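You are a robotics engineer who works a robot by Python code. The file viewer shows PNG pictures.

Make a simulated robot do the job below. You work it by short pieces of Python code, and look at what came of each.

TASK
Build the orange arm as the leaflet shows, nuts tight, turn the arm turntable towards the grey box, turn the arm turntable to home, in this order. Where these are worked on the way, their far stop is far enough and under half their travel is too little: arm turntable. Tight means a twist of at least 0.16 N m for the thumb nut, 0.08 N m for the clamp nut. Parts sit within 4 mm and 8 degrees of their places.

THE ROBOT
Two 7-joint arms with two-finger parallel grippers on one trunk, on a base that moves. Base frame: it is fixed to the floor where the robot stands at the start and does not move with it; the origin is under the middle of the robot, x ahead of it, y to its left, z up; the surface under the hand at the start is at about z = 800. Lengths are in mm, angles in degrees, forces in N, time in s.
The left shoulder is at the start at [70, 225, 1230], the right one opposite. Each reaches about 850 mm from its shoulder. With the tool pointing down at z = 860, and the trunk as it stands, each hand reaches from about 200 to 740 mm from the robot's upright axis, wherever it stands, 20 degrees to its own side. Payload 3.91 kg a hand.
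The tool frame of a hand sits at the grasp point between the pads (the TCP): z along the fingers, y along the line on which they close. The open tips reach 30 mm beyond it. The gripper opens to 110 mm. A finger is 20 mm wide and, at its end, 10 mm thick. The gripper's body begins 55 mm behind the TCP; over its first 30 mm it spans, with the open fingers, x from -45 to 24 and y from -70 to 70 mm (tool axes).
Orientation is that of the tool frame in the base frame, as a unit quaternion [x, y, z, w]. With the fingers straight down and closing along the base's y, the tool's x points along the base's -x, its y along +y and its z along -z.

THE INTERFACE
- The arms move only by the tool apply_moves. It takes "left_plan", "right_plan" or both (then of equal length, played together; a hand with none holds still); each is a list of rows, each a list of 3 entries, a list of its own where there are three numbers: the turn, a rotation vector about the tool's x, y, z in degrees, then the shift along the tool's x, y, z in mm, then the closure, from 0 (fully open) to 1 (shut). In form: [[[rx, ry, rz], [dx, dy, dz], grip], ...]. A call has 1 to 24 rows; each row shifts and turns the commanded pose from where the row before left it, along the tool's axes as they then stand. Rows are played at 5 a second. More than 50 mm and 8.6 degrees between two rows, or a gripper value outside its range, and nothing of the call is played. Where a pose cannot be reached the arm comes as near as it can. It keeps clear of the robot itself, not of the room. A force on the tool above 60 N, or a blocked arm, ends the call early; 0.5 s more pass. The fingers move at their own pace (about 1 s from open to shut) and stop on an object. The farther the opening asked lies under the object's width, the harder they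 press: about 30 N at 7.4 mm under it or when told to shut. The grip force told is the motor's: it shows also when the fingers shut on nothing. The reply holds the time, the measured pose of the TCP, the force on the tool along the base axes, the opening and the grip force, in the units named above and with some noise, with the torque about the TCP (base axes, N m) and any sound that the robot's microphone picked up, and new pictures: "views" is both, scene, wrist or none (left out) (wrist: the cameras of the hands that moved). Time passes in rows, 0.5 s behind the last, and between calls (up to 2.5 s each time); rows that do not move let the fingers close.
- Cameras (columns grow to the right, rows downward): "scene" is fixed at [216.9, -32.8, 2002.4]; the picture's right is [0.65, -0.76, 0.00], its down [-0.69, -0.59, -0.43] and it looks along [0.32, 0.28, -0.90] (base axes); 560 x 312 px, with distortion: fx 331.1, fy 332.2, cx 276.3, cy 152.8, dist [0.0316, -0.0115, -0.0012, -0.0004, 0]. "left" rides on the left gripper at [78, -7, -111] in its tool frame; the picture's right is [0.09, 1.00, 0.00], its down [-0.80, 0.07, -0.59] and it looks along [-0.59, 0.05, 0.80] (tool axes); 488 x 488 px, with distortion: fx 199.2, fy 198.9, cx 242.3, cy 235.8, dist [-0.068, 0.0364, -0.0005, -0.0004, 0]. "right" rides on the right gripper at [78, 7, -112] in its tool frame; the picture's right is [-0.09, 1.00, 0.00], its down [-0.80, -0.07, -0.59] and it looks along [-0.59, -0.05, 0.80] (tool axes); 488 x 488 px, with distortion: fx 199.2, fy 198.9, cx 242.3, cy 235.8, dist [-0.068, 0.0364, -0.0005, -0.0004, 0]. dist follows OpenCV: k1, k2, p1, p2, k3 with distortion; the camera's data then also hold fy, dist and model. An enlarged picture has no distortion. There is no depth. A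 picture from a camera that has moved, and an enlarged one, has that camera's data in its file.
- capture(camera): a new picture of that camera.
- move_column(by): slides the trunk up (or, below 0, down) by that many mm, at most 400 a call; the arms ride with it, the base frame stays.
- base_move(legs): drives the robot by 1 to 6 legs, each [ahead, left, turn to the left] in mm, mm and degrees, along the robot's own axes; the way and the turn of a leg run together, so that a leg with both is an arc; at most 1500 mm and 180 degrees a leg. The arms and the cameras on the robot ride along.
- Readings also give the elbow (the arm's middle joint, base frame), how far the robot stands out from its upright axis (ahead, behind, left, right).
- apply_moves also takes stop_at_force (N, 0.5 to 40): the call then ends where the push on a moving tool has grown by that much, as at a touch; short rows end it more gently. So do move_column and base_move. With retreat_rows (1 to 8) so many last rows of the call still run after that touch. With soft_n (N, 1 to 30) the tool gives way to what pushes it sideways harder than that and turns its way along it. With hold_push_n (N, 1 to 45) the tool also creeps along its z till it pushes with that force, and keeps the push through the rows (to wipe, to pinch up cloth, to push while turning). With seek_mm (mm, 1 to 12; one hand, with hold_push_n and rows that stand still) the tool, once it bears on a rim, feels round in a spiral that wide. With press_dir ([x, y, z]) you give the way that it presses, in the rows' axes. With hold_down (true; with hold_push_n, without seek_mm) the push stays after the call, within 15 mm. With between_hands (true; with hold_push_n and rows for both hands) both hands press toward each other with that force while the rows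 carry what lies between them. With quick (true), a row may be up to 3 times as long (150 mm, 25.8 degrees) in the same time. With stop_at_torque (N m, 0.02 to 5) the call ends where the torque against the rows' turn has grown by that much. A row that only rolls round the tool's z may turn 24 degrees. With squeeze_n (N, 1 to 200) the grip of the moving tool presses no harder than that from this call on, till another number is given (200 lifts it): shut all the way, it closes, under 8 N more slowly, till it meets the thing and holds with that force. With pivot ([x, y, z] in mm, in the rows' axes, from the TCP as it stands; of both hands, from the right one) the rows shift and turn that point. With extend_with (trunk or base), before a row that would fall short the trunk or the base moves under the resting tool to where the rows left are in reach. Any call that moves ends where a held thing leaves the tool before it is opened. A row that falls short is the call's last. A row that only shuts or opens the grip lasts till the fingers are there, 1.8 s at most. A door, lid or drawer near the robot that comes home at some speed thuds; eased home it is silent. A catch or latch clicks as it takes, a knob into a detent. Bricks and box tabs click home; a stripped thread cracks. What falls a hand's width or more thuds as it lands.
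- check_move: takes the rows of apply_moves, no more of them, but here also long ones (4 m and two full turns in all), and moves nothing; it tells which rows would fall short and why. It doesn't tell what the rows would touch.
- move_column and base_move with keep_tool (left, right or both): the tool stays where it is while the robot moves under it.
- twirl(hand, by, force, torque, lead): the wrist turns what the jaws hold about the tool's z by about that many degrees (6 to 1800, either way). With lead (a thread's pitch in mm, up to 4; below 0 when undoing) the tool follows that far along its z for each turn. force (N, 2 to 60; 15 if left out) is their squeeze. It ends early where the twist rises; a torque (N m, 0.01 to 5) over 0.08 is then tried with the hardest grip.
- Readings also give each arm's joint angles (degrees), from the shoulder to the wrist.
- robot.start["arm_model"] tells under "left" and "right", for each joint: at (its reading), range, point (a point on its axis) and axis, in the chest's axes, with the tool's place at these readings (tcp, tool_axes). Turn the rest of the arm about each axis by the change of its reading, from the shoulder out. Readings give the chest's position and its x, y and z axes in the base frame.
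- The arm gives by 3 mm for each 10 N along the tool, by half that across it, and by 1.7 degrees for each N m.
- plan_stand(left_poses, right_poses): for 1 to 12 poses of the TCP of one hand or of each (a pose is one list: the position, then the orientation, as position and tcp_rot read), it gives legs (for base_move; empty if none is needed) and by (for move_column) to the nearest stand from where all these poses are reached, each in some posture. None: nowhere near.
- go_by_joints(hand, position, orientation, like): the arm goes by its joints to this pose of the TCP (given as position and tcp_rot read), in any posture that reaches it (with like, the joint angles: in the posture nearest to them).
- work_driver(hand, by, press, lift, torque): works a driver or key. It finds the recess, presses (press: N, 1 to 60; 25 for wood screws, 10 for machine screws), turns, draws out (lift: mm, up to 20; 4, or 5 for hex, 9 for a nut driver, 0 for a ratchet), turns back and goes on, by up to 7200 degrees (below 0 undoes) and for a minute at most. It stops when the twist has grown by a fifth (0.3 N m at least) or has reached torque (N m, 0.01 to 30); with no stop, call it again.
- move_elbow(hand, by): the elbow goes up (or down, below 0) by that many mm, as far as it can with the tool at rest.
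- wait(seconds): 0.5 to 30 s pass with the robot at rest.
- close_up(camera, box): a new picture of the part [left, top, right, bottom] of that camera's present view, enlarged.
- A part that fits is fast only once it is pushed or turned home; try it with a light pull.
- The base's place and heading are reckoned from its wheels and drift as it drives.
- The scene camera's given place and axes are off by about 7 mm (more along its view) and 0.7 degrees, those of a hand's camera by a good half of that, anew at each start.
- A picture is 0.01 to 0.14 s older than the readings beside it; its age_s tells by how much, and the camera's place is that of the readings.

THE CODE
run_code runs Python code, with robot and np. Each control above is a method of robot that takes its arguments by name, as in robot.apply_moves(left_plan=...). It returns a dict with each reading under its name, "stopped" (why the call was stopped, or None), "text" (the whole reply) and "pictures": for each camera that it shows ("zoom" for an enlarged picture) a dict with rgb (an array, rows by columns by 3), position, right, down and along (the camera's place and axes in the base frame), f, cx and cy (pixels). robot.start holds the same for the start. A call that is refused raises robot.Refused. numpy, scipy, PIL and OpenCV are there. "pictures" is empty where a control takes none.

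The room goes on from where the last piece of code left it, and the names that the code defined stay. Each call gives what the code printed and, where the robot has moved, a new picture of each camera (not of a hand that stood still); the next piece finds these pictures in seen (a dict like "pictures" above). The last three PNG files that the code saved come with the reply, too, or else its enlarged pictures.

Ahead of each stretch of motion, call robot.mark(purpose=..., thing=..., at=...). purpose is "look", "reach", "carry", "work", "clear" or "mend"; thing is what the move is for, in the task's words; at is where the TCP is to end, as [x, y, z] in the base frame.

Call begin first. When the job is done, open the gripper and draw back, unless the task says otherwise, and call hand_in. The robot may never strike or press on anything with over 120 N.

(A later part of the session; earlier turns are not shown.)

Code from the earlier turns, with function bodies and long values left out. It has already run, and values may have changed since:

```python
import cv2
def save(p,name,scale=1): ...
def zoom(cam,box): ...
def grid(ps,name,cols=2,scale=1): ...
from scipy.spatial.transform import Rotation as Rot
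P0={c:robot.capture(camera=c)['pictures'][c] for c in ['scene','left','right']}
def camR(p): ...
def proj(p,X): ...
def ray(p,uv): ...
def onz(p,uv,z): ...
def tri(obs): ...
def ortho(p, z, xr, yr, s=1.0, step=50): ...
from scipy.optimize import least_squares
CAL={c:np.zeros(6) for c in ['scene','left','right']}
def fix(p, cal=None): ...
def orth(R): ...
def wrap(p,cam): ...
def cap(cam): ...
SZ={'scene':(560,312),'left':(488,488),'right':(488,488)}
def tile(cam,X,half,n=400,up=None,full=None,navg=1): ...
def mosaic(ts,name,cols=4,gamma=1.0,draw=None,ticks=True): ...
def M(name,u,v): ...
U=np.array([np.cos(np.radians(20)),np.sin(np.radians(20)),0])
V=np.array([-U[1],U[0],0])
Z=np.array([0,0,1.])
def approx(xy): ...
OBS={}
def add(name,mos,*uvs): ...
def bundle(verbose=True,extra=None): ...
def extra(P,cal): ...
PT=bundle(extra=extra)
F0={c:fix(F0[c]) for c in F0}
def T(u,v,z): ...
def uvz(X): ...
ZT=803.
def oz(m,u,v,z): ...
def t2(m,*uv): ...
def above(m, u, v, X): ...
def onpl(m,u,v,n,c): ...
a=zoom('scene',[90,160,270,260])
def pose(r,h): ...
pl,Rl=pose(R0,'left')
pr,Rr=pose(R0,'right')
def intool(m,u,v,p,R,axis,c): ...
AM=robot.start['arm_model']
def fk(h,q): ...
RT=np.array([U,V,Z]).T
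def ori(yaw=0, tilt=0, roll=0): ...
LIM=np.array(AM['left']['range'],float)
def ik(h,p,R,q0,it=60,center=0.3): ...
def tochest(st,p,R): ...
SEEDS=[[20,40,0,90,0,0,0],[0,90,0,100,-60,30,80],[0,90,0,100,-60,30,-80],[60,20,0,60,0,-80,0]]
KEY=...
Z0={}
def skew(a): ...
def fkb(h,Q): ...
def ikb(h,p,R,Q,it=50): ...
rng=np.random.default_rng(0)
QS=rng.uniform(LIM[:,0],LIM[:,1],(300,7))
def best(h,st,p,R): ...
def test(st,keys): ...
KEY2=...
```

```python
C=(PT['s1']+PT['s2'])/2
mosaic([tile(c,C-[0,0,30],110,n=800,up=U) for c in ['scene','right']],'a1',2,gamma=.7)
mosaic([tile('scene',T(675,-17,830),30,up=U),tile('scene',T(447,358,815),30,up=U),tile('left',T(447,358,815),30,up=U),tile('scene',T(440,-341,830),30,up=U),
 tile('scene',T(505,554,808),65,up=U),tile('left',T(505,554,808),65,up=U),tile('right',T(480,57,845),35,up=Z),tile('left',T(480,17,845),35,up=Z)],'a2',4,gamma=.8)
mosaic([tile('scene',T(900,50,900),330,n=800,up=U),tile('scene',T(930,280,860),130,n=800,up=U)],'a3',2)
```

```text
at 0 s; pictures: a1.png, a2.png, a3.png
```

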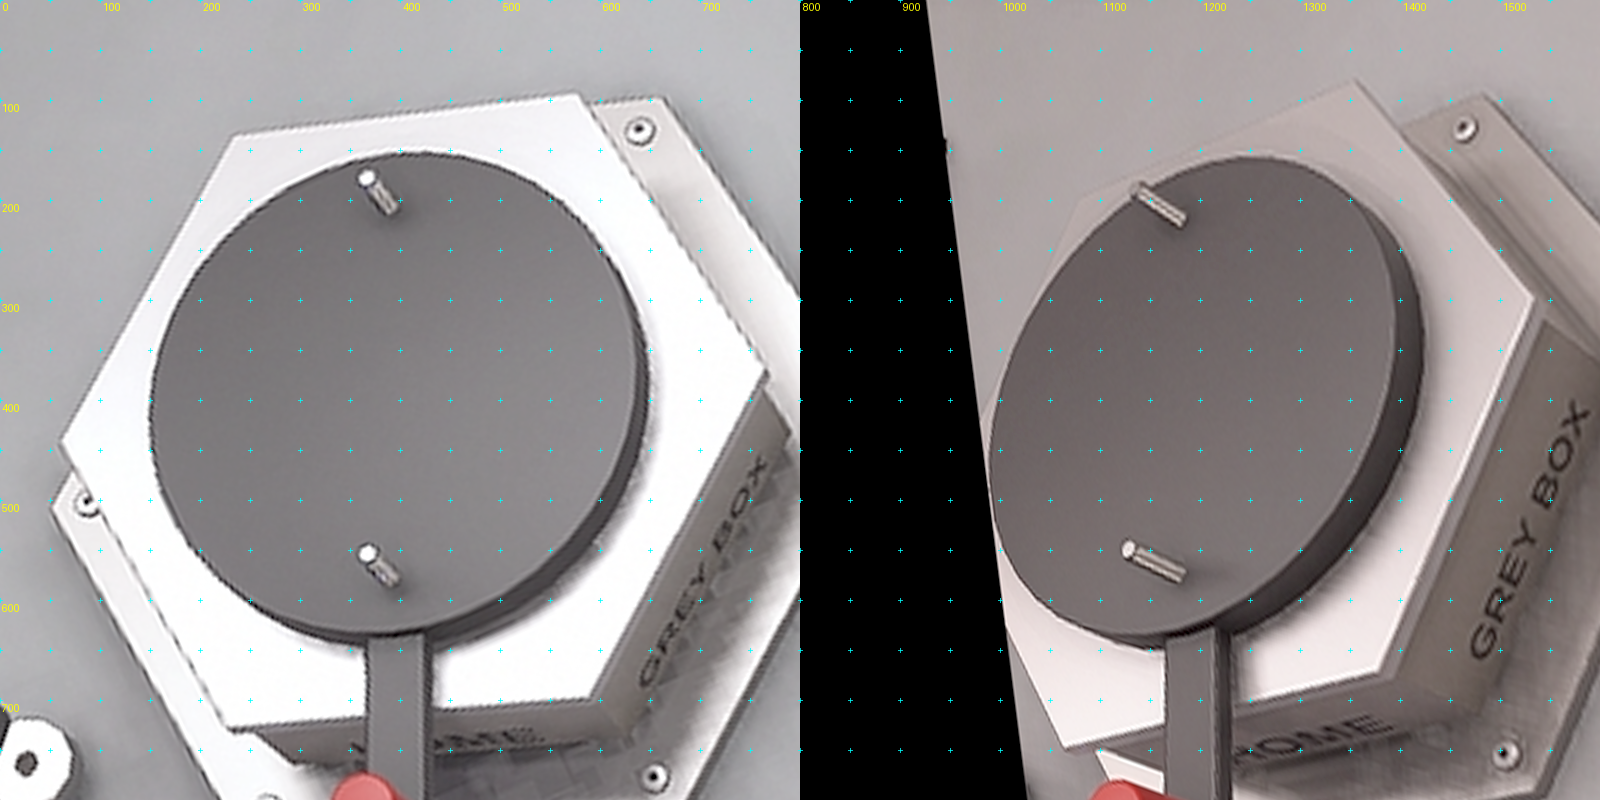

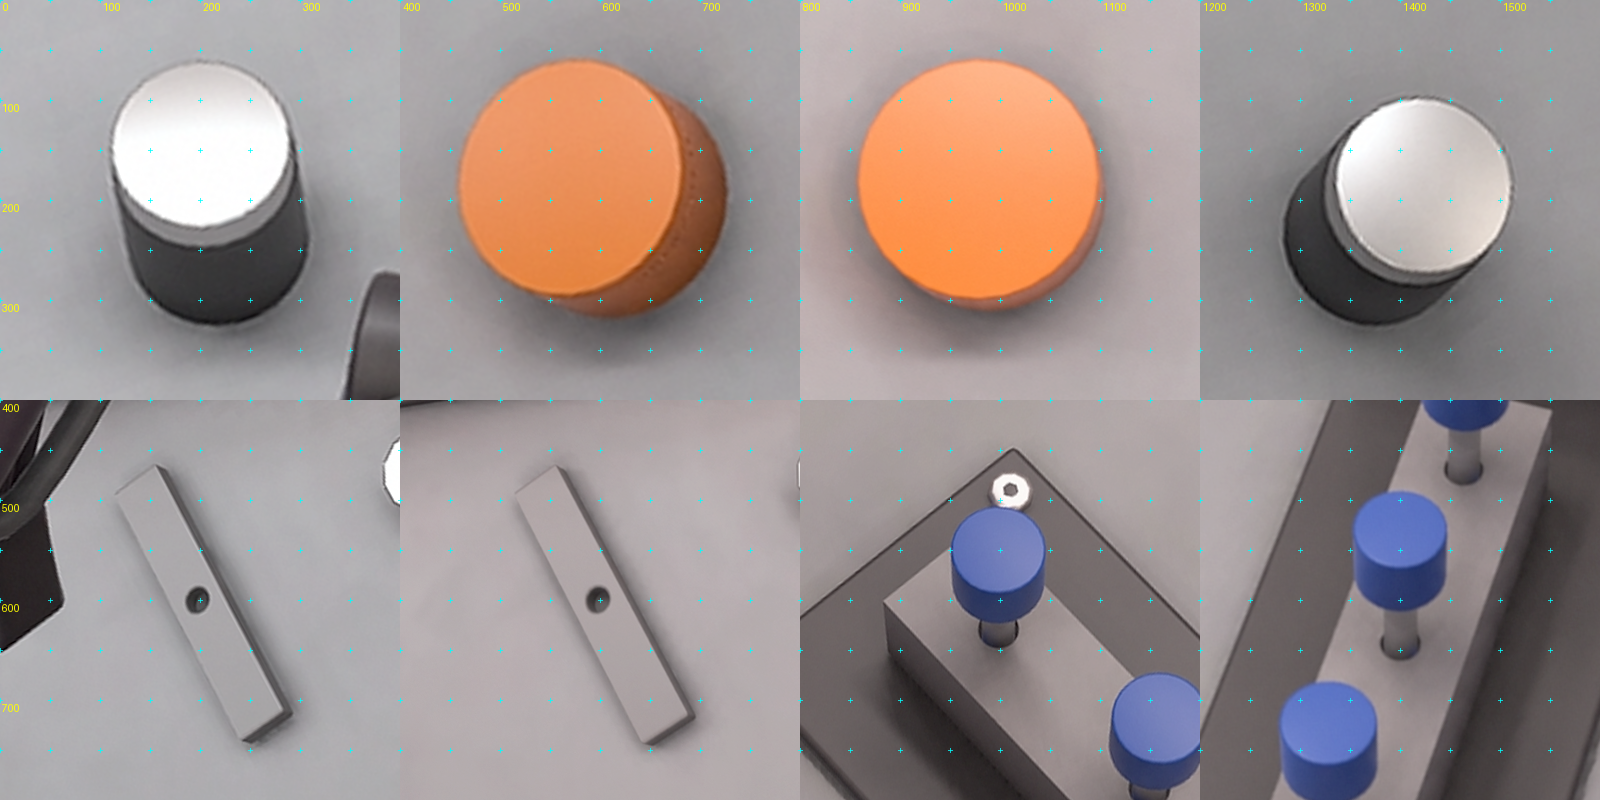

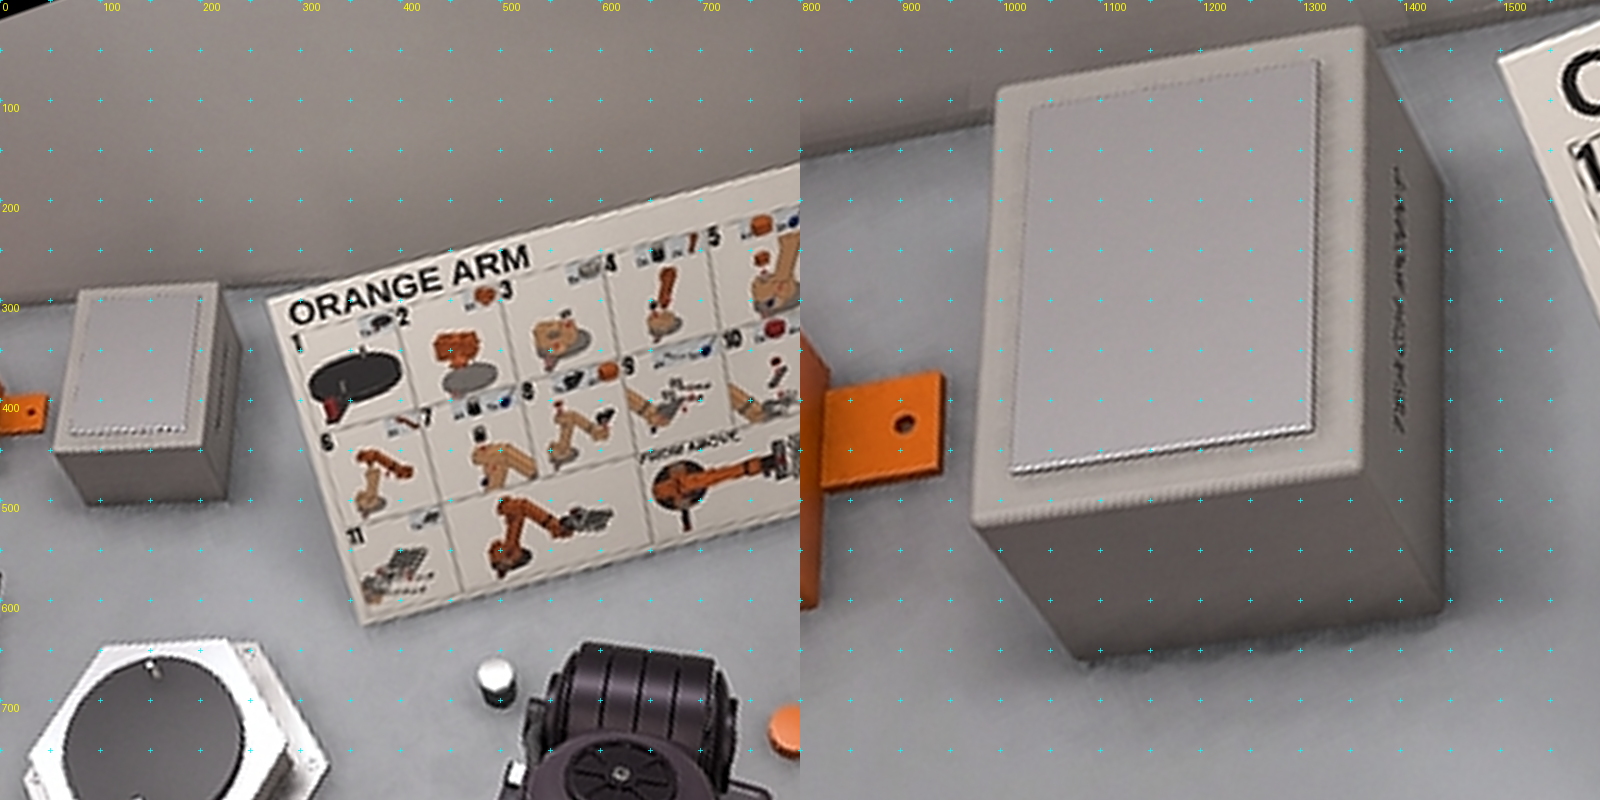

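```python
print('stud base',uvz(above('a1',1179,575,PT['s1'])),uvz(above('a1',1180,219,PT['s2'])))
X=t2('a1',(592,697),(1381,671)); print('hex top',uvz(X))
m1=oz('a2',201,143,842.9); print('m1',uvz(m1),np.linalg.norm(oz('a2',112,143,842.9)-oz('a2',290,143,842.9)), 'bottom',uvz(above('a2',216,236,m1)))
c1=oz('a2',571,177,821); print('c1',uvz(c1),uvz(oz('a2',980,179,821)),np.linalg.norm(oz('a2',859,179,821)-oz('a2',1101,179,821)),'bottom',uvz(above('a2',615,202,c1)))
for q in [(115,493),(158,465),(286,712),(243,740)]: print('bar',uvz(oz('a2',*q,808.9)))
p2=(PT['p1']+PT['p3'])/2
print('pin head dia',np.linalg.norm(oz('a2',1353,530,867)-oz('a2',1447,530,867)),'head bottom',uvz(above('a2',1401,574,p2)),'holder',uvz(above('a2',1400,644,p2)))
g1=oz('a3',1442,612,ZT); g1t=above('a3',1362,472,g1); print('box',uvz(g1t),[uvz(oz('a3',*q,g1t[2])) for q in [(972,525),(996,88),(1366,27)]])
bl=onz(F0['scene'],[279,150.3],ZT); br=onz(F0['scene'],[385.3,163],ZT); n=(br-bl)/np.linalg.norm(br-bl)
for q,b_ in [((284.5,79.3),bl),((406.6,92.5),br)]:
    o,d=ray(F0['scene'],q); print('leaflet',uvz(b_),uvz(o+d*((b_-o)@n)/(d@n)))
```

```text
stud base [570.7 242.7 874.8] [678.4 242.8 875.2]
hex top [536.6 190.9 860.8]
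m1 [678.8 -18.1 842.9] 26.55783968512147 bottom [678.8 -18.1 806. ]
c1 [449.5 360.3 821. ] [449.4 360.4 821. ] 36.05268964754632 bottom [449.5 360.3 802.2]
bar [544.3 585.3 808.9]
bar [551.8 569.1 808.9]
bar [464.5 522.  808.9]
bar [456.8 537.6 808.9]
pin head dia 15.908726282033225 head bottom [479.9  17.2 853.3] holder [479.9  17.2 831. ]
box [869.9 216.  896.6] [array([874.7, 343.5, 896.6]), array([1042.7,  339.8,  896.6]), array([1038.1,  210.5,  896.6])]
leaflet [744.1  94.  803. ] [ 880.6  123.9 1078.2]
leaflet [ 834.6 -319.6  803. ] [ 986.7 -286.4 1055. ]
at 0 s; pictures: none, as the robot has not moved
```

```python
np.set_printoptions(suppress=True,precision=2,linewidth=150)
print(robot.start['pictures']['right']['position'],robot.start['pictures']['left']['position'])
for i in range(4):
    r=robot.wait(seconds=0.5)
    for h in ('left','right'):
        p,R=pose(r,h); c=robot.capture(camera=h)['pictures'][h]
        print(h,p,np.array(r[h+'_tcp_rot'])*1000,c['position'],R.T@(c['position']-p),np.array(c['along'])*1000)
print(r['text'])
```

```text
[ 362.7   47.8 1293.6] [ 257.2  429.4 1314.2]
left [ 334.4  436.9 1203.6] [   0. 1000.   -1.   -1.] [ 257.2  429.5 1314.4] [  77.42   -7.62 -110.63] [ 590.3   50.3 -805.7]
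right [ 442.8   40.5 1182.6] [   0. 1000.   -1.    0.] [ 362.6   47.8 1294. ] [  80.2     7.08 -111.41] [ 591.9  -53.  -804.3]
left [ 334.3  436.9 1203.5] [   0. 1000.   -1.   -1.] [ 257.2  429.5 1314.4] [  77.32   -7.62 -110.73] [ 590.1   50.5 -805.8]
right [ 442.7   40.5 1182.5] [   0. 1000.   -1.    0.] [ 362.6   47.9 1294. ] [  80.1     7.18 -111.51] [ 591.9  -53.1 -804.3]
left [ 334.3  436.9 1203.5] [   0. 1000.   -1.   -1.] [ 257.2  429.5 1314.4] [  77.32   -7.62 -110.73] [ 590.1   50.5 -805.8]
right [ 442.7   40.5 1182.5] [   0. 1000.   -1.    0.] [ 362.6   47.9 1294. ] [  80.1     7.18 -111.51] [ 591.8  -53.1 -804.4]
left [ 334.4  436.8 1203.6] [   0. 1000.   -1.   -1.] [ 257.2  429.5 1314.4] [  77.42   -7.52 -110.63] [ 590.2   50.5 -805.7]
right [ 442.7   40.5 1182.5] [   0. 1000.   -1.    0.] [ 362.6   47.8 1294. ] [  80.1     7.08 -111.51] [ 591.8  -53.1 -804.4]
time_s: 2.0
left_position: [334.4, 436.8, 1203.6]
left_tcp_rot: [0.0, 1.0, -0.001, -0.001]
left_contact_force: [-0.2, -0.2, 0.2]
left_mean force: [-0.13, 0.17, -0.09]
left_moment: [-0.02, 0.03, 0.0]
left_width: 110.2
left_gripper_force: 0.1
left_joint angles: [14.5, 138.1, -3.4, 111.7, -83.9, 48.4, 106.4]
left_elbow: [31.6, 425.4, 1450.9]
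right_position: [442.7, 40.5, 1182.5]
right_tcp_rot: [0.0, 1.0, -0.001, 0.0]
right_contact_force: [0.9, -0.6, 0.4]
right_mean force: [-0.11, -0.18, 0.37]
right_moment: [0.02, -0.03, 0.03]
right_width: 110.1
right_gripper_force: 0.1
right_joint angles: [152.6, -2.1, -127.4, 92.1, -45.6, 61.0, -172.1]
right_elbow: [216.1, -198.8, 1490.0]
trunk travel left (down, up): [-725.0, 215.0]
robot x, y, heading: [-2.6, 4.2, 0.2]
stands out: [487.0, 265.0, 507.0, 287.0]
chest position: [2.8, 2.8, 1229.1]
chest axes: [[1.0, 0.0, -0.0029], [0.0, 1.0, -0.002], [0.0029, 0.002, 1.0]]
at 2 s; pictures: scene
```

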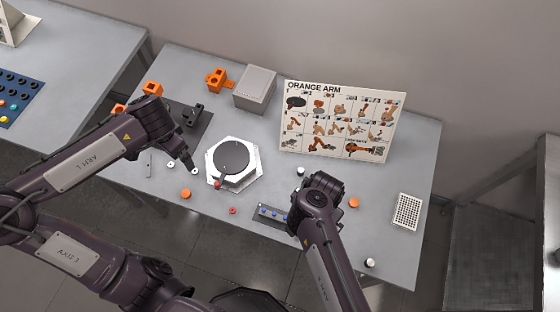

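```python
KEY3=[('block pick','left',T(948,458,865),ori(0,35),1230),('block put','left',T(624,268,960),ori(-90,35),1230),
('nut far','left',T(678,243,915),ori(-90),1230),('UA pick','left',T(738,596,1050),ori(-90),1230),('UA put','left',T(624,193,1140),ori(-90),1230),
('FA put','left',T(624,180,1170),ori(-90),1230),('FA put','left',T(624,180,1170),ori(-90),1350),
('m1 pick','right',T(679,-18,860),ori(-90),1230),('m1 put','right',T(624,280,980),ori(-90),1230),('m1 put','right',T(624,280,980),ori(180),1230),('m2 put','right',T(624,223,1180),ori(-90),1230),('m2 put','right',T(624,223,1180),ori(180),1230),
('pin pick','right',T(480,45,875),ori(90,35),1230),('pin1 put','right',T(560,234,930),ori(180,-55),1230),('pin2 put','right',T(530,193,1085),ori(180,-55),1230),('pin3 put','right',T(530,26,1005),ori(180,-55),1230),
('pin2 put','right',T(530,193,1085),ori(180,-55),1400),('pin3 put','right',T(530,26,1005),ori(180,-55),1400),
('plate pick','right',T(666,-434,835),ori(180),1230),('hand put','left',T(624,10,1080),ori(-90),1230),('bar put','left',T(624,-8,1080),ori(180),1230)]
test((175,170,15),KEY3); test((175,180,20),KEY3)
```

```text
(175, 170, 15)
  block pick up    39 [  79   32 -103   41  -37   -3  108]  down    42 [ 46  19  -8  44 -28 -50  31]
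  block put  up    30 [ 86  64 -95 114 -53  15  58]  down    12 [ 53  59 -55 112 -72   7  51]
  nut far    up    21 [ 108   23 -126   94  -60   15   75]  down   -20 [  18   -4  -13  100    0 -115  -71]
  UA pick    up    21 [123   4 126  75  61  42 106]  down   -88 [  42   20   21   83    0 -115 -113]
  UA put     up    21 [ 143   16 -124  103  -63   46   87]  down  -281 [  46  -17  -16  111    0 -115  -62]
  FA put     up    22 [ 147   13 -125   99  -62   52   87]  down  -302 [  53  -20  -14  108    0 -115  -60]
  FA put     up    23 [ 130   15 -124  105  -60   33   91]  down  -174 [  29  -13  -21  111    0 -115  -60]
  m1 pick    up    22 [  99   23 -125   84  -59   11 -123]  down     6 [  18   -3  -11   91    2 -109   94]
  m1 put     up     5 [ 102  -17 -104   65  -79   18 -103]  down   -32 [  33  -23  -44   80   14 -115  121]
  m1 put     up     6 [ 103  -17 -105   66  -78   20  -12]  down   -32 [  33  -23  -44   80   14 -115 -149]
  m2 put     up    13 [ 140  -10 -116   75  -69   57 -101]  down  -213 [  57  -23  -28   87    9 -115  118]
  m2 put     up    13 [ 140  -10 -115   75  -71   56  -11]  down  -213 [  57  -23  -28   87    9 -115 -152]
  pin pick   up    19 [ 31  60 -54 125 -64  -7  42]  down    17 [ 25  58 -47 125 -67  -8  41]
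  pin1 put   up    12 [  70    1 -123  110   55 -103 -113]  down    16 [  58   11 -103  114    0  -99  -80]
  pin2 put   up     5 [ 147  -18 -103  130  -76  -10   54]  down   -15 [  54   13  -82  134    4 -115 -104]
  pin3 put   up   -45 [ 127   -9 -131  144  -84  -45   69]  down   -43 [-16   7 -54 144  84 -45 121]
  pin2 put   up    13 [  72    8 -126  120   36 -102  -92]  down    15 [  62   16 -110  121   -2 -100  -71]
  pin3 put   up    13 [  79   19 -134  122  -71  -87   20]  down    13 [-48 -10 -18 127  13 -24 158]
  plate pick up    21 [  82   42 -126   27  -63   32  -99]  down    29 [ 49  22  22  35  54 -86  91]
  hand put   up     9 [ 125  -14 -115   72  -68   43   91]  down  -112 [  44  -23  -34   83   10 -115  -51]
  bar put    up     6 [ 120  -17 -110   64  -77   38   -5]  down  -110 [  47  -23  -38   78   18 -115 -145]
(175, 180, 20)
  block pick up    29 [  81   19 -116   31  -34    6  116]  down    34 [ 52  11 -10  36 -21 -49  23]
  block put  up    34 [  94   53 -105  110  -48   17   61]  down    18 [ 68  52 -72 108 -66   9  53]
  nut far    up    22 [ 105   14 -122   87  -62   16   73]  down   -10 [  21   -8  -18   94    0 -115  -70]
  UA pick    up    14 [118  -2 124  68  70  38 116]  down   -78 [  45   15   15   80   -1 -115 -111]
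  UA put     up    23 [ 141    9 -122   97  -61   48   86]  down  -161 [  19  -23  -20  116  -20 -115  -49]
  FA put     up    23 [ 146    5 -124   94  -58   54   87]  down  -261 [  52  -23  -18  101    0 -115  -60]
  FA put     up    25 [ 130    7 -122   99  -58   35   91]  down  -154 [  31  -17  -25  104    0 -115  -60]
  m1 pick    up    23 [  99   33 -124   90  -61    8 -124]  down     5 [  14   -1   -4   96    0 -110   94]
  m1 put     up    14 [ 110   -9 -113   78  -69   25  -93]  down   -43 [  26  -23  -31   87  -10 -115  137]
  m1 put     up    14 [ 109   -9 -112   77  -70   24   -3]  down   -44 [  26  -23  -32   87   -8 -115 -135]
  m2 put     up    20 [ 146   -3 -123   86  -58   58  -91]  down  -234 [  56  -23  -23   93    5 -115  121]
  m2 put     up    19 [ 149   -4 -127   88  -49   61    5]  down  -234 [  55  -23  -23   93    5 -115 -149]
  pin pick   up    16 [  7  62 -29 128 -67  -8  39]  down    14 [  5  60 -25 128 -70  -9  38]
  pin1 put   up    11 [  72    8 -123  116   48 -104 -104]  down    14 [  59   17 -104  118    2 -101  -78]
  pin2 put   up     7 [ 152  -16 -105  135  -73   -7   59]  down   -30 [  50   18  -78  139   -1 -115 -101]
  pin3 put   up   -88 [ 130  -15 -136  144  -84  -44   82]  down   -88 [-21  13 -51 144  84 -44 126]
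  pin2 put   up    12 [  71   17 -123  125   21 -103  -79]  down    14 [-30  -9 -58 121  66 -20 142]
  pin3 put   up    13 [  77   28 -134  125  -71  -92   19]  down    11 [   7   50  -85  125   73  -43 -160]
  plate pick up    19 [  85   52 -128   34  -60   31  -98]  down    28 [ 45  27  27  38  56 -87  88]
  hand put   up     0 [ 116  -23 -105   55  -84   35   77]  down  -125 [  49  -23  -42   74   24 -115  -62]
  bar put    up   -48 [ 128  -23 -121   61  -60   53    3]  down  -140 [  51  -23  -43   71   26 -115 -152]
at 2 s; pictures: none, as the robot has not moved
```

```python
LAST={}
def note(r):
    LAST['r']=r; return r
def show(r,hs=('left','right')):
    print('t',r['time_s'],'stopped:',r['stopped'])
    for h in hs:
        if h+'_position' not in r: continue
        p,R=cur(h,r)
        print(h,'uvz',uvz(p),'z',uvz(R[:,2]).round(3),'x',uvz(R[:,0]).round(3),'w',r[h+'_width'],'gf',r[h+'_gripper_force'],'F',uvz(r.get(h+'_mean force',r[h+'_contact_force'])),'M',uvz(r[h+'_moment']),'q',np.round(r[h+'_joint angles']).astype(int))
    known=('time_s','left_','right_','trunk travel','robot x','stands out','chest ')
    for l in r['text'].split('\n'):
        if not l.startswith(known): print('  |',l)
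def cur(h,r=None): return pose(r or LAST['r'],h)
robot.mark(purpose='reach',thing='shoulder block (stand at the table)',at=[float(x) for x in T(536,553,1203)])
r=note(robot.base_move(legs=[[134,189,14.8]])); show(r); print(r['robot x, y, heading'],uvz([*r['robot x, y, heading'][:2],0]),r['chest position'])
```

```text
t 4.4 stopped: None
left uvz [ 543.94  560.89 1203.7 ] z [-0. -0. -1.] x [-1.    0.09  0.  ] w 110.2 gf 0.0 F [-0.31  0.32 -0.2 ] M [0.02 0.02 0.01] q [ 15 138  -3 112 -84  48 106]
right uvz [ 614.38  156.51 1182.4 ] z [-0. -0. -1.] x [-1.    0.09  0.  ] w 110.1 gf 0.1 F [0.73 0.26 0.  ] M [ 0.02 -0.02  0.02] q [ 153   -2 -127   92  -46   61 -172]
[110.3, 208.4, 14.8] [174.93 158.11   0.  ] [108.7, 210.5, 1229.6]
at 4 s; pictures: scene, right, left
```

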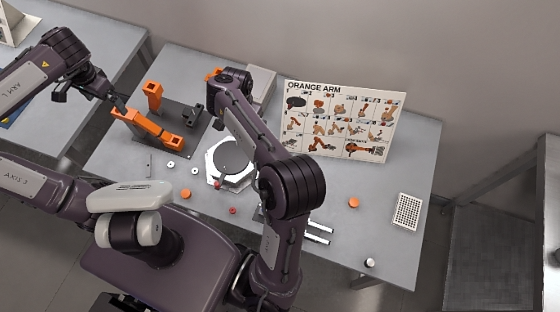

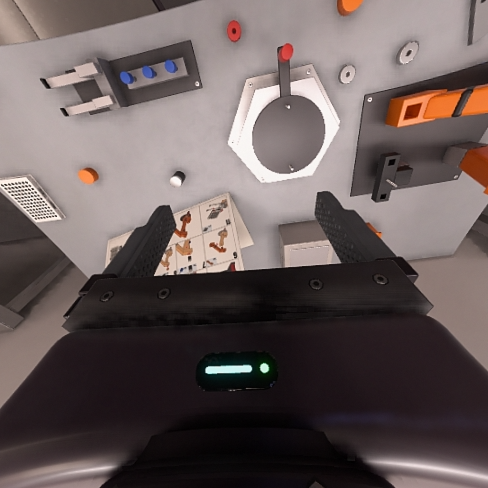

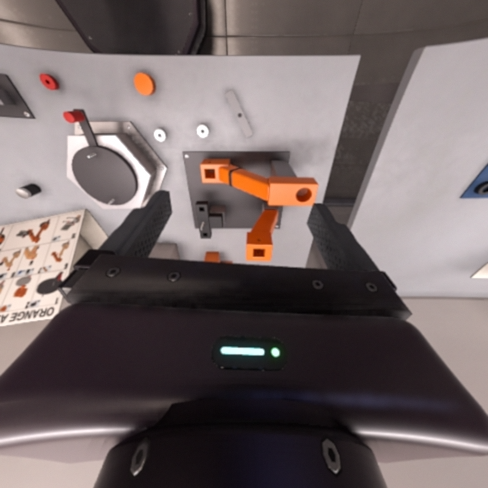

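```python
EP={0:np.zeros(6),1:np.zeros(6)}; EPC={0:np.zeros(3),1:np.array([110.,208,1000])}; STATE={'ep':1}
def epx(ep,e=None):
    e=EP[ep] if e is None else e; R=Rot.from_rotvec(np.radians(e[:3])).as_matrix(); return R,EPC[ep]-R@EPC[ep]+e[3:]
def fix(p,cal=None,e=None):
    cal=CAL[p['cam']] if cal is None else cal
    R0=p['R0']; p0=p['p0']
    if p['cam']!='scene' and p.get('ep',0):
        Re,te=epx(p['ep'],e); R0=R0@Re.T; p0=Re@p0+te
    R1=Rot.from_rotvec(np.radians(cal[:3])).as_matrix().T@R0
    q=dict(p); q['position']=p0+R0.T@cal[3:6]
    q['right'],q['down'],q['along']=p['Rv']@R1
    return q
def wrap(p,cam):
    p=dict(p); p['cam']=cam; p['ep']=STATE['ep']; p['R0']=orth(camR(p)); p['p0']=np.array(p['position'],float); p['Rv']=np.eye(3); return fix(p)
_tile=tile
def tile(cam,X,half,n=400,up=None,full=None,navg=1):
    t=_tile(cam,X,half,n,up,full,navg); t['ep']=STATE['ep']
    return t
import inspect
def tile(cam,X,half,n=400,up=None,full=None,navg=1):
    full=fix(full) if full else cap(cam); X=np.array(X,float)
    a=X-full['position']; D=np.linalg.norm(a); a/=D
    dn=np.array(full['down']) if up is None else -np.array(up,float)
    r=np.cross(dn,a); r/=np.linalg.norm(r); dn=np.cross(a,r)
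    pts=[X+half*(i*r+j*dn) for i in(-1,0,1) for j in(-1,0,1)]
    uv=proj(full,pts); W,H=SZ[cam]
    lo=np.maximum(uv.min(0)-2,0); hi=np.minimum(uv.max(0)+2,[W,H])
    w=max(hi[0]-lo[0],(hi[1]-lo[1])*W/H,W/8); h=w*H/W; c=(lo+hi)/2
    w=min(w,W);h=min(h,H)
    c[0]=np.clip(c[0],w/2,W-w/2); c[1]=np.clip(c[1],h/2,H-h/2)
    zs=[zoom(cam,[c[0]-w/2,c[1]-h/2,c[0]+w/2,c[1]+h/2]) for _ in range(navg)]
    z=wrap(zs[0],cam); rgb=np.mean([np.asarray(k['rgb'],np.float32) for k in zs],0)
    Rw=np.array([r,dn,a]); f=n/2/half*D
    Kv=np.array([[f,0,(n-1)/2],[0,f,(n-1)/2],[0,0,1]]); Kz=np.array([[z['f'],0,z['cx']],[0,z['f'],z['cy']],[0,0,1]])
    Rv=Rw@camR(z).T
    im=cv2.warpPerspective(rgb,Kz@Rv.T@np.linalg.inv(Kv),(n,n),flags=cv2.INTER_CUBIC|cv2.WARP_INVERSE_MAP)
    return fix(dict(cam=cam,ep=STATE['ep'],R0=z['R0'],p0=z['p0'],Rv=Rv,f=f,cx=(n-1)/2,cy=(n-1)/2,rgb=np.clip(im,0,255).astype(np.uint8)))
def cur(h,r=None):
    p,R=pose(r or LAST['r'],h); Re,te=epx(STATE['ep']); return Re@p+te,Re@R
PT['rs2']=T(600,423,808)
mosaic([tile('right',PT[k],16,up=U) for k in ['s1','s2','hd','rn','p1','p3','c2','rs1','h1','h2','n1','n2']],'a1')
mosaic([tile('left',PT[k],16,up=U) for k in ['s1','s2','hd','rn','n1','n2','bar','rs2']]+[tile('right',PT['rs2'],16,up=U),tile('scene',PT['rs2'],16,up=U),tile('left',T(739,596,1001),35,up=U),tile('right',(PT['w1']+PT['w4'])/2,70,up=U)],'a2')
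for h in ('left','right'):
    p,R=pose(LAST['r'],h); c=robot.capture(camera=h)['pictures'][h]; print(R.T@(c['position']-p))
```

```text
[  78.47   -8.5  -111.53]
[  79.26    6.   -110.43]
at 4 s; pictures: a1.png, a2.png
```

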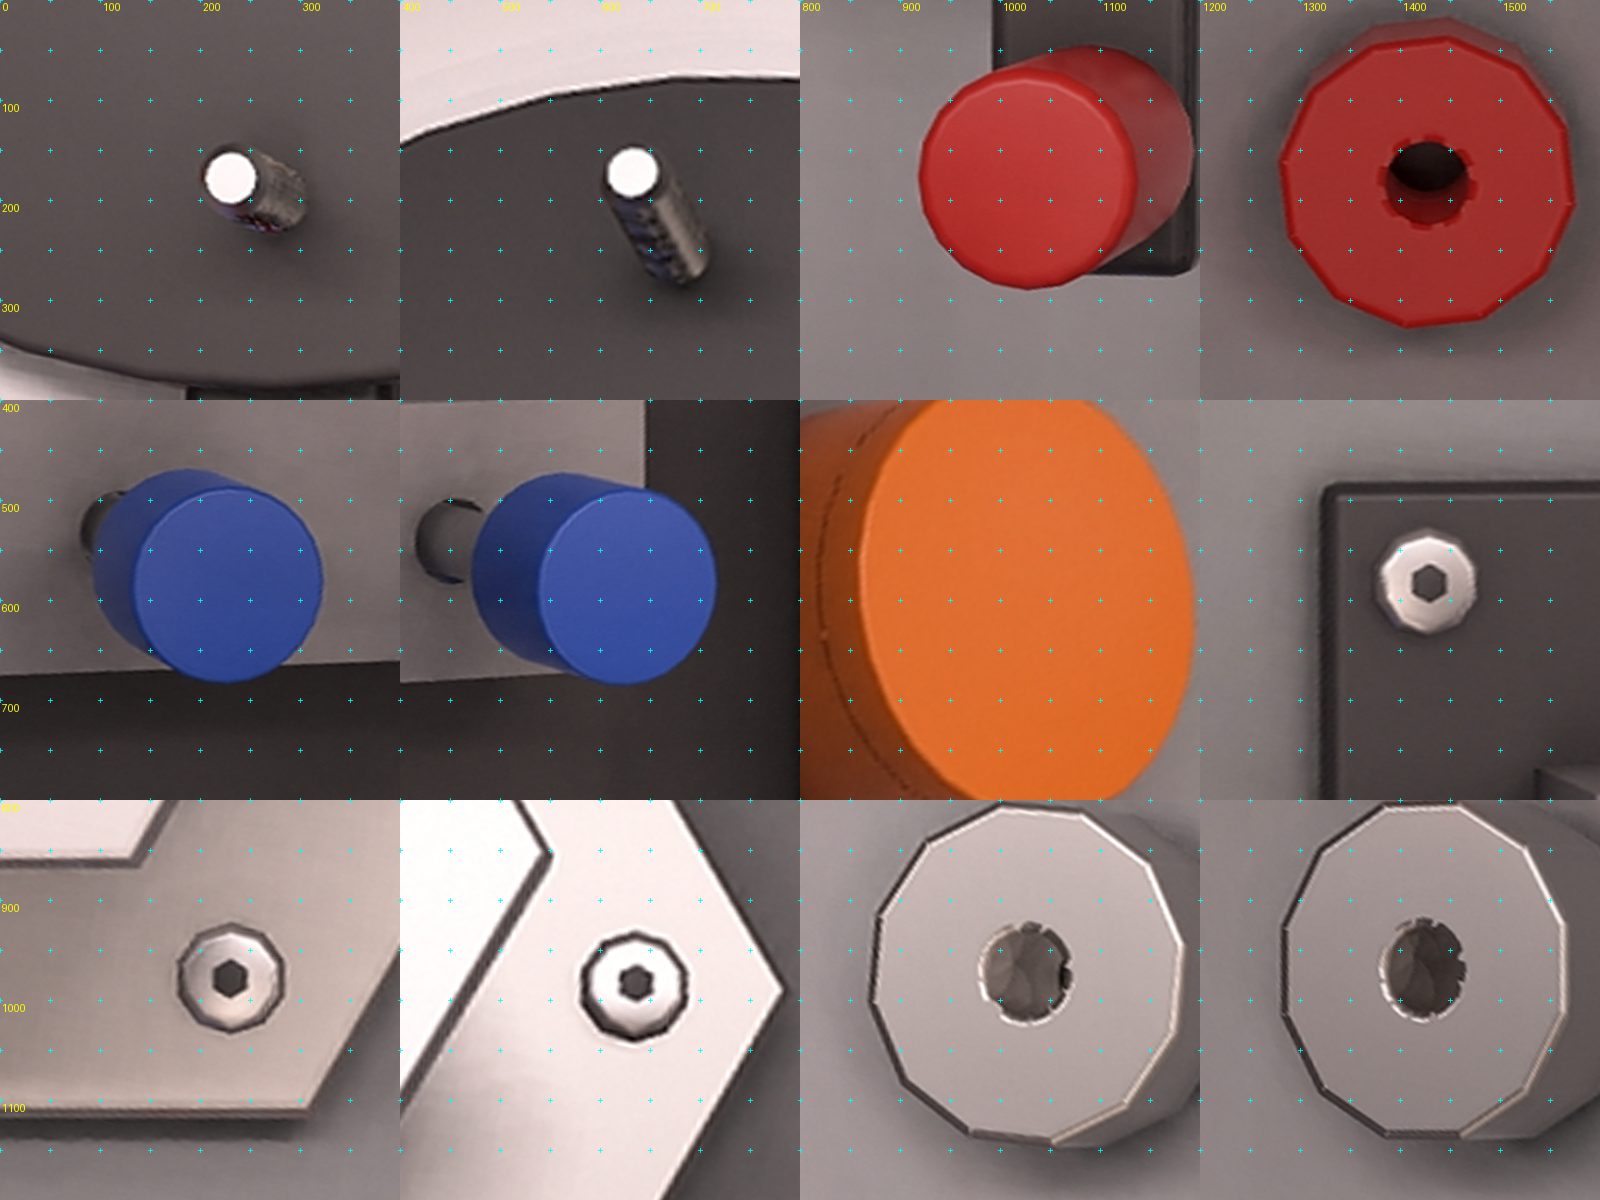

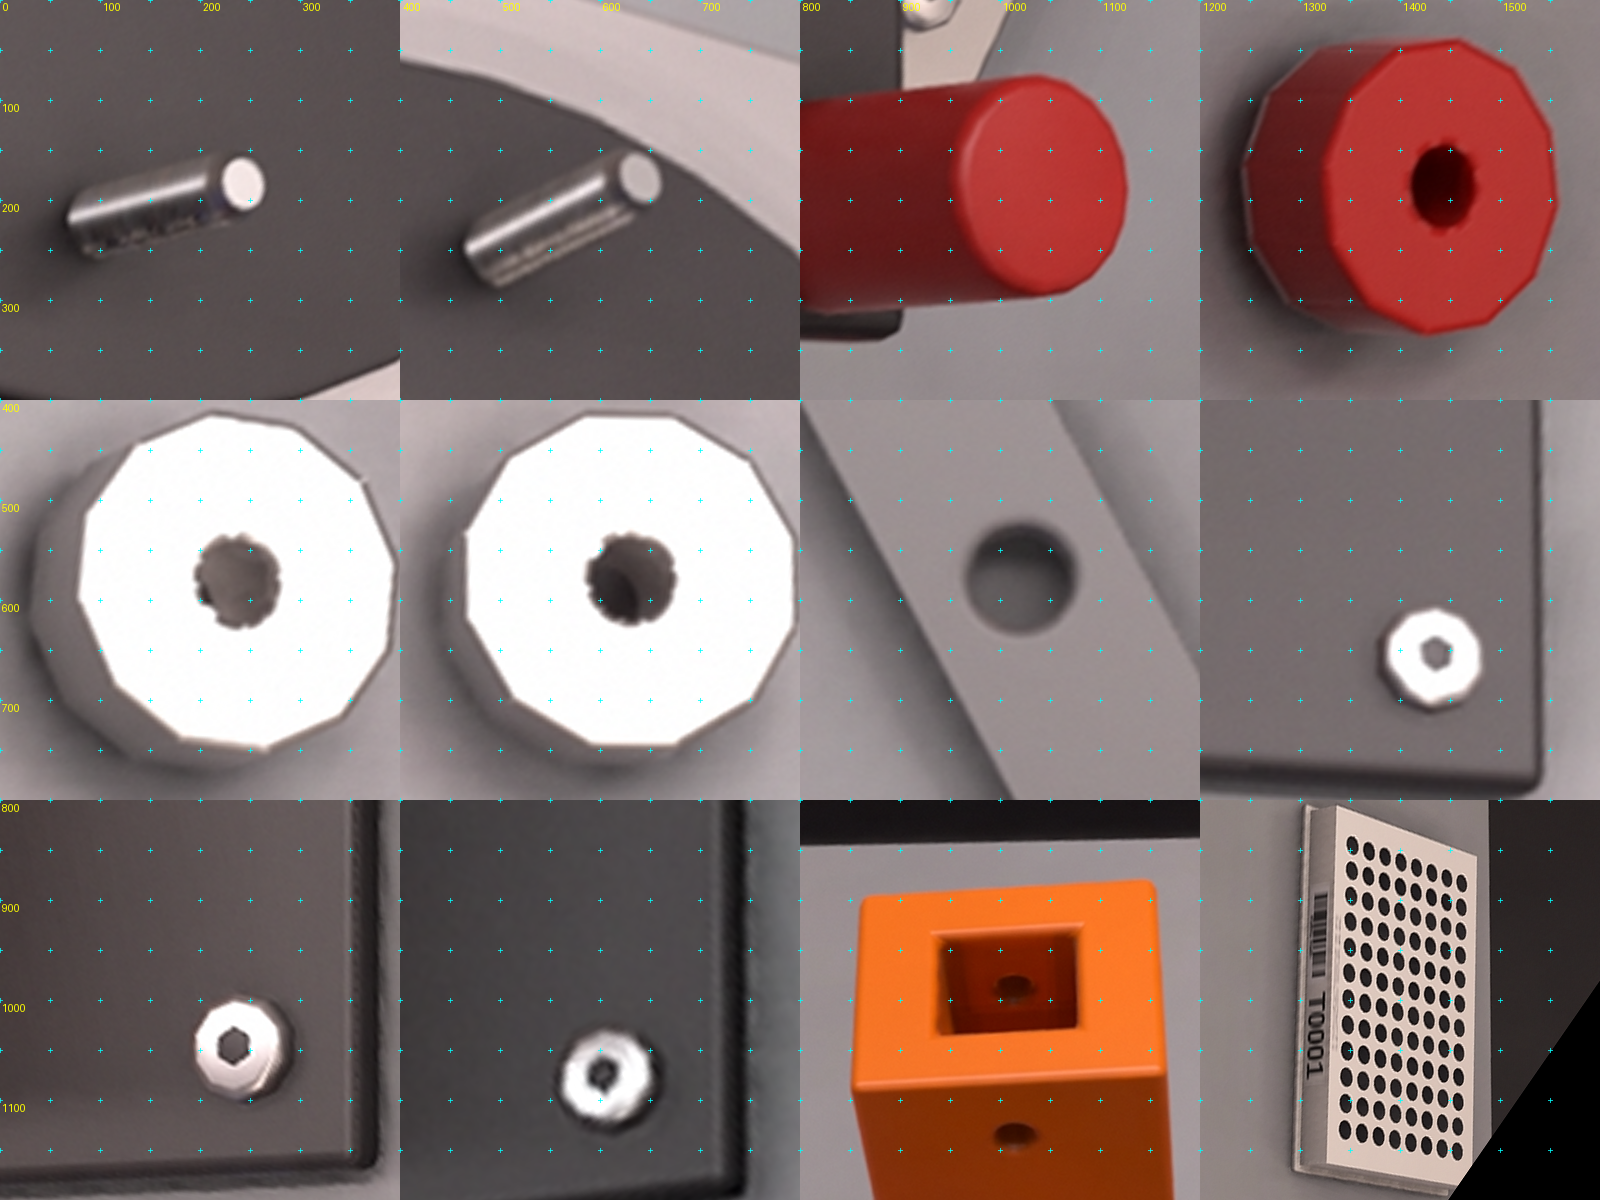

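```python
add('s1','a1',(231,178)); add('s2','a1',(633,172)); add('hd','a1',(1028,178)); add('rn','a1',(1427,181)); add('p1','a1',(228,584)); add('p3','a1',(628,586))
add('rs1','a1',(1429,583)); add('h1','a1',(230,977)); add('h2','a1',(636,982)); add('n1','a1',(1026,973)); add('n2','a1',(1423,969))
add('s1','a2',(242,184)); add('s2','a2',(640,178)); add('hd','a2',(1042,184)); add('rn','a2',(1443,187)); add('n1','a2',(237,582)); add('n2','a2',(631,579)); add('bar','a2',(1021,578))
add('rs2','a2',(1436,653),(234,1046),(603,1074))
add('w1','a2',(1352,845)); add('w2','a2',(1461,883)); add('w3','a2',(1345,1130)); add('w4','a2',(1458,1151))
C1={h:robot.capture(camera=h)['pictures'][h] for h in ('left','right')}
for nm,Cs,r in [('ep0',P0,robot.start),('ep1',C1,LAST['r'])]:
    RL,RR=orth(camR(Cs['left'])),orth(camR(Cs['right']))
    print(nm,'cam rel',RL@(Cs['right']['position']-Cs['left']['position']),np.degrees(Rot.from_matrix(RL@RR.T).as_rotvec()))
    (a,Ra),(b,Rb)=pose(r,'left'),pose(r,'right')
    print('   tcp rel',Ra.T@(b-a),np.degrees(Rot.from_matrix(Ra.T@Rb).as_rotvec()))
    print('   mount',np.degrees(Rot.from_matrix(RL@Ra).as_rotvec()),np.degrees(Rot.from_matrix(RR@Rb).as_rotvec()))
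print(LAST['r']['left_tcp_rot'],LAST['r']['left_position'])
```

```text
ep0 cam rel [-389.28   45.92   59.38] [-0.12 -5.94  8.01]
   tcp rel [-108.44 -396.36   21.98] [-0.   -0.11  0.  ]
   mount [ 29.54  26.94 -81.96] [ 27.7   30.09 -91.5 ]
ep1 cam rel [-389.7    44.83   61.97] [-0.06 -6.04  8.16]
   tcp rel [-107.47 -396.07   22.82] [-0.01  0.11 -0.11]
   mount [ 29.4   26.83 -81.87] [ 27.63  30.21 -91.65]
[-0.128, 0.992, -0.002, 0.0] [319.3, 713.1, 1203.7]
at 4 s; pictures: none, as the robot has not moved
```

```python
VW={}; MODE={'m':'tcp'}
MP={'left':np.array([78,-7.3,-111.2]),'right':np.array([78.4,7,-111.6])}
MR={'left':orth(camR(P0['left']))@pose(robot.start,'left')[1],'right':orth(camR(P0['right']))@pose(robot.start,'right')[1]}
def newview(cam,p,r):
    if cam=='scene': key=('scene',)
    else: key=(cam,STATE['ep'],*np.round(p['position'],1))
    if key not in VW:
        v=dict(cam=cam,ep=0 if cam=='scene' else STATE['ep'],p0=np.array(p['position'],float),R0=orth(camR(p)),e=np.zeros(6))
        if cam!='scene': v['tp'],v['tR']=pose(r,cam)
        VW[key]=v
    return key
STATE['ep']=0; K0={(c,0):newview(c,P0[c],robot.start) for c in CAL}
STATE['ep']=1; K0.update({(c,1):newview(c,C1[c],LAST['r']) for c in C1}); K0[('scene',1)]=('scene',)
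def rv(d): return cv2.Rodrigues(np.radians(np.array(d,float)))[0]
def viewpose(key,cal=None,ep=None,e=None):
    v=VW[key]; cal=CAL[v['cam']] if cal is None else cal; e=v['e'] if e is None else e
    p0,R0=v['p0'],v['R0']
    if v['cam']!='scene':
        if MODE['m']=='tcp': R0=MR[v['cam']]@v['tR'].T; p0=v['tp']+v['tR']@MP[v['cam']]
        if v['ep']: Re,te=epx(v['ep'],ep); R0=R0@Re.T; p0=Re@p0+te
    return p0+R0.T@(cal[3:]+e[3:]), rv(cal[:3]+e[:3]).T@R0
def fix(p):
    q=dict(p); q['position'],R1=viewpose(p['key']); q['right'],q['down'],q['along']=p['Rv']@R1; return q
def wrap(p,cam):
    p=dict(p); p['key']=newview(cam,p,LAST['r']); p['cam']=cam; p['Rv']=np.eye(3); return fix(p)
def tile(cam,X,half,n=400,up=None,full=None,navg=1):
    if full is None:
        k=(cam,LAST['r']['time_s'])
        if k not in FULL: FULL[k]=cap(cam)
        full=FULL[k]
    full=fix(full); X=np.array(X,float)
    a=X-full['position']; D=np.linalg.norm(a); a/=D
    dn=np.array(full['down']) if up is None else -np.array(up,float)
    r=np.cross(dn,a); r/=np.linalg.norm(r); dn=np.cross(a,r)
    pts=[X+half*(i*r+j*dn) for i in(-1,0,1) for j in(-1,0,1)]
    uv=proj(full,pts); W,H=SZ[cam]
    lo=np.maximum(uv.min(0)-2,0); hi=np.minimum(uv.max(0)+2,[W,H])
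    w=max(hi[0]-lo[0],(hi[1]-lo[1])*W/H,W/8); h=w*H/W; c=(lo+hi)/2
    w=min(w,W);h=min(h,H)
    c[0]=np.clip(c[0],w/2,W-w/2); c[1]=np.clip(c[1],h/2,H-h/2)
    zs=[zoom(cam,[c[0]-w/2,c[1]-h/2,c[0]+w/2,c[1]+h/2]) for _ in range(navg)]
    z=zs[0]; rgb=np.mean([np.asarray(k['rgb'],np.float32) for k in zs],0)
    Rw=np.array([r,dn,a]); f=n/2/half*D
    Kv=np.array([[f,0,(n-1)/2],[0,f,(n-1)/2],[0,0,1]]); Kz=np.array([[z['f'],0,z['cx']],[0,z['f'],z['cy']],[0,0,1]])
    Rv=Rw@camR(full).T
    im=cv2.warpPerspective(rgb,Kz@Rv.T@np.linalg.inv(Kv),(n,n),flags=cv2.INTER_CUBIC|cv2.WARP_INVERSE_MAP)
    return fix(dict(cam=cam,key=full['key'],Rv=Rv,f=f,cx=(n-1)/2,cy=(n-1)/2,rgb=np.clip(im,0,255).astype(np.uint8)))
FULL={}
for k in OBS:
    for p,uv in OBS[k]: p['key']=K0[(p['cam'],p.get('ep',0))]
from scipy.sparse import lil_matrix
LEVEL=[('s1','s2'),('h1','h2'),('h1','h3'),('p1','p3'),('n1','n2'),('w1','w2'),('w1','w3'),('w1','w4'),('rs1','rs2')]
DIST=[('w1','w2',63),('w3','w4',63),('w1','w3',99),('w2','w4',99),('p1','p3',80)]
def bundle(verbose=True,sv=(0.07,0.6),only=None):
    names=[k for k in OBS if len({p['key'] for p,_ in OBS[k]})>=2]; cams=list(CAL)
    keys=sorted({p['key'] for k in names for p,_ in OBS[k]},key=lambda k:list(VW).index(k)); eps=[e for e in EP if e]
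    X0=np.array([tri([(fix(p),uv) for p,uv in OBS[k]])[0] for k in names])
    oi=[];ov=[];od=[]
    for i,k in enumerate(names):
        for p,uv in OBS[k]:
            d=p['Rv'].T@np.array([(uv[0]-p['cx'])/p['f'],(uv[1]-p['cy'])/p['f'],1]); oi.append(i); ov.append(keys.index(p['key'])); od.append(d/np.linalg.norm(d))
    oi=np.array(oi);ov=np.array(ov);od=np.array(od); n1=18+6*len(eps); n2=n1+6*len(keys)
    def unpack(x): return {c:x[6*i:6*i+6] for i,c in enumerate(cams)},{e:x[18+6*i:24+6*i] for i,e in enumerate(eps)},x[n1:n2].reshape(-1,6),x[n2:].reshape(-1,3)
    def res(x):
        cal,ep,ve,X=unpack(x)
        vp=[viewpose(k,cal[VW[k]['cam']],ep.get(VW[k]['ep']),ve[i]) for i,k in enumerate(keys)]
        Pc=np.array([a for a,b in vp]);Rc=np.array([b for a,b in vp])
        Y=np.einsum('nij,nj->ni',Rc[ov],X[oi]-Pc[ov]); D=np.linalg.norm(Y,axis=1)[:,None]
        r=[(np.cross(Y,od)/(0.08+D*0.00015)).ravel()]
        for c in cams:
            s=1 if c=='scene' else .55
            r+=[cal[c][:3]/(.45*s),cal[c][3:]/(np.array([4,4,7])*s)]
        for e in eps: r.append(ep[e]/np.array([.05,.05,1,8,8,.3]))
        r.append((ve/np.array([sv[0]]*3+[sv[1]]*3)).ravel())
        P=dict(zip(names,X))
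        r.append([(P[a][2]-P[b][2])/.1 for a,b in LEVEL]+[(np.linalg.norm(P[a]-P[b])-d)/.1 for a,b,d in DIST])
        return np.concatenate(r)
    s=least_squares(res,np.r_[np.concatenate([CAL[c] for c in cams]+[EP[e] for e in eps]+[VW[k]['e'] for k in keys]),X0.ravel()],method='lm')
    cal,ep,ve,X=unpack(s.x); CAL.update(cal); EP.update(ep)
    for i,k in enumerate(keys): VW[k]['e']=ve[i]
    PT.update(zip(names,X))
    print('mode',MODE['m'],'cost',round(s.cost,1))
    if verbose:
        for c in cams: print(c,CAL[c])
        for e in eps: print('ep',e,EP[e])
        for k in keys: print(k[:2],VW[k]['e'])
        for k in names:
            if only is None or k in only: print(k,uvz(PT[k]),tri([(fix(p),uv) for p,uv in OBS[k]])[1])
MODE['m']='cam'; bundle(only=[])
MODE['m']='tcp'; bundle()
```

```text
mode cam cost 22.6
scene [ 0.37 -0.11  0.43 -3.53 -2.39 -2.71]
left [-0.35  0.26 -0.21  0.04  0.23 -1.44]
right [-0.2   0.    0.24 -1.13 -0.24  3.52]
ep 1 [-0.01 -0.01  0.12 -1.28  0.45 -0.12]
('scene',) [ 0.01 -0.    0.01 -0.08 -0.05 -0.02]
('left', 0) [-0.01  0.   -0.05  0.18  0.24 -0.7 ]
('right', 0) [ 0.01 -0.03  0.04 -0.23  0.06  0.39]
('left', 1) [-0.02  0.02  0.03 -0.18 -0.23  0.66]
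('right', 1) [-0.02  0.03 -0.02  0.14 -0.08 -0.3 ]
mode tcp cost 22.0
scene [ 0.38 -0.12  0.4  -3.17 -2.85 -2.88]
left [-0.28  0.29 -0.29 -0.15  0.73 -1.35]
right [-0.24 -0.05  0.27 -1.02 -0.94  3.2 ]
ep 1 [-0.02  0.01  0.11 -1.34 -0.7  -0.12]
('scene',) [ 0.01 -0.    0.01 -0.07 -0.06 -0.02]
('left', 0) [-0.06 -0.   -0.    0.02  0.38 -0.08]
('right', 0) [ 0.03  0.04 -0.02 -0.15 -0.11 -0.24]
('left', 1) [ 0.04  0.03 -0.02 -0.03 -0.33  0.04]
('right', 1) [-0.05 -0.04  0.04  0.07  0.04  0.32]
s1 [571.91 243.7  898.11] [0.15, 0.11, 0.08, 0.09, 0.09]
s2 [679.84 243.95 898.08] [0.16, 0.02, 0.1, 0.14, 0.07]
hd [501.95 243.38 902.48] [0.11, 0.07, 0.02, 0.04, 0.02]
rn [452.03 171.31 817.03] [0.09, 0.05, 0.05, 0.03, 0.05]
p1 [481.43  58.38 867.82] [0.02, 0.04, 0.05, 0.05]
p3 [481.59 -21.63 867.83] [0.08, 0.09, 0.05, 0.09]
c2 [ 633.1  -239.79  821.31] [0.1, 0.06, 0.15]
rs1 [508.23  85.52 809.69] [0.06, 0.09, 0.09, 0.03]
h1 [528.91 187.58 812.34] [0.11, 0.1, 0.08, 0.14]
h2 [626.2  131.95 812.35] [0.18, 0.06, 0.13, 0.08]
h3 [722.86 188.27 812.33] [0.02, 0.02]
m2 [ 441.61 -340.55  842.28] [0.0, 0.0]
n1 [546.   370.82 817.2 ] [0.07, 0.01, 0.04, 0.06]
n2 [538.2  470.76 817.21] [0.08, 0.01, 0.07, 0.03]
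bar [506.35 555.51 810.55] [0.03, 0.01, 0.02]
ua1 [ 752.4   610.66 1003.97] [0.08, 0.08]
ua2 [ 751.36  583.79 1004.54] [0.14, 0.14]
ua3 [ 729.04  584.99 1003.22] [0.19, 0.19]
ua4 [ 727.25  608.59 1005.59] [0.49, 0.49]
w1 [ 718.96 -403.08  816.1 ] [0.14, 0.08, 0.11]
w2 [ 716.83 -466.05  816.08] [0.07, 0.07, 0.16, 0.19]
w3 [ 620.01 -399.9   816.1 ] [0.06, 0.12, 0.08, 0.05]
w4 [ 617.9  -462.87  816.12] [0.11, 0.14, 0.22]
rs2 [595.19 423.8  809.7 ] [0.06, 0.11, 0.07]
at 4 s; pictures: none, as the robot has not moved
```

```python
mosaic([tile(c,X,hf,n=533,up=U) for X,hf in [(T(755,475,860),75),(T(740,605,940),110)] for c in CAL],'a1',3,gamma=.65)
mosaic([tile(c,X,hf,n=533,up=U) for X,hf in [(T(623,495,845),55),(T(623,660,950),70)] for c in CAL],'a2',3,gamma=.9)
```

```text
at 4 s; pictures: a1.png, a2.png
```

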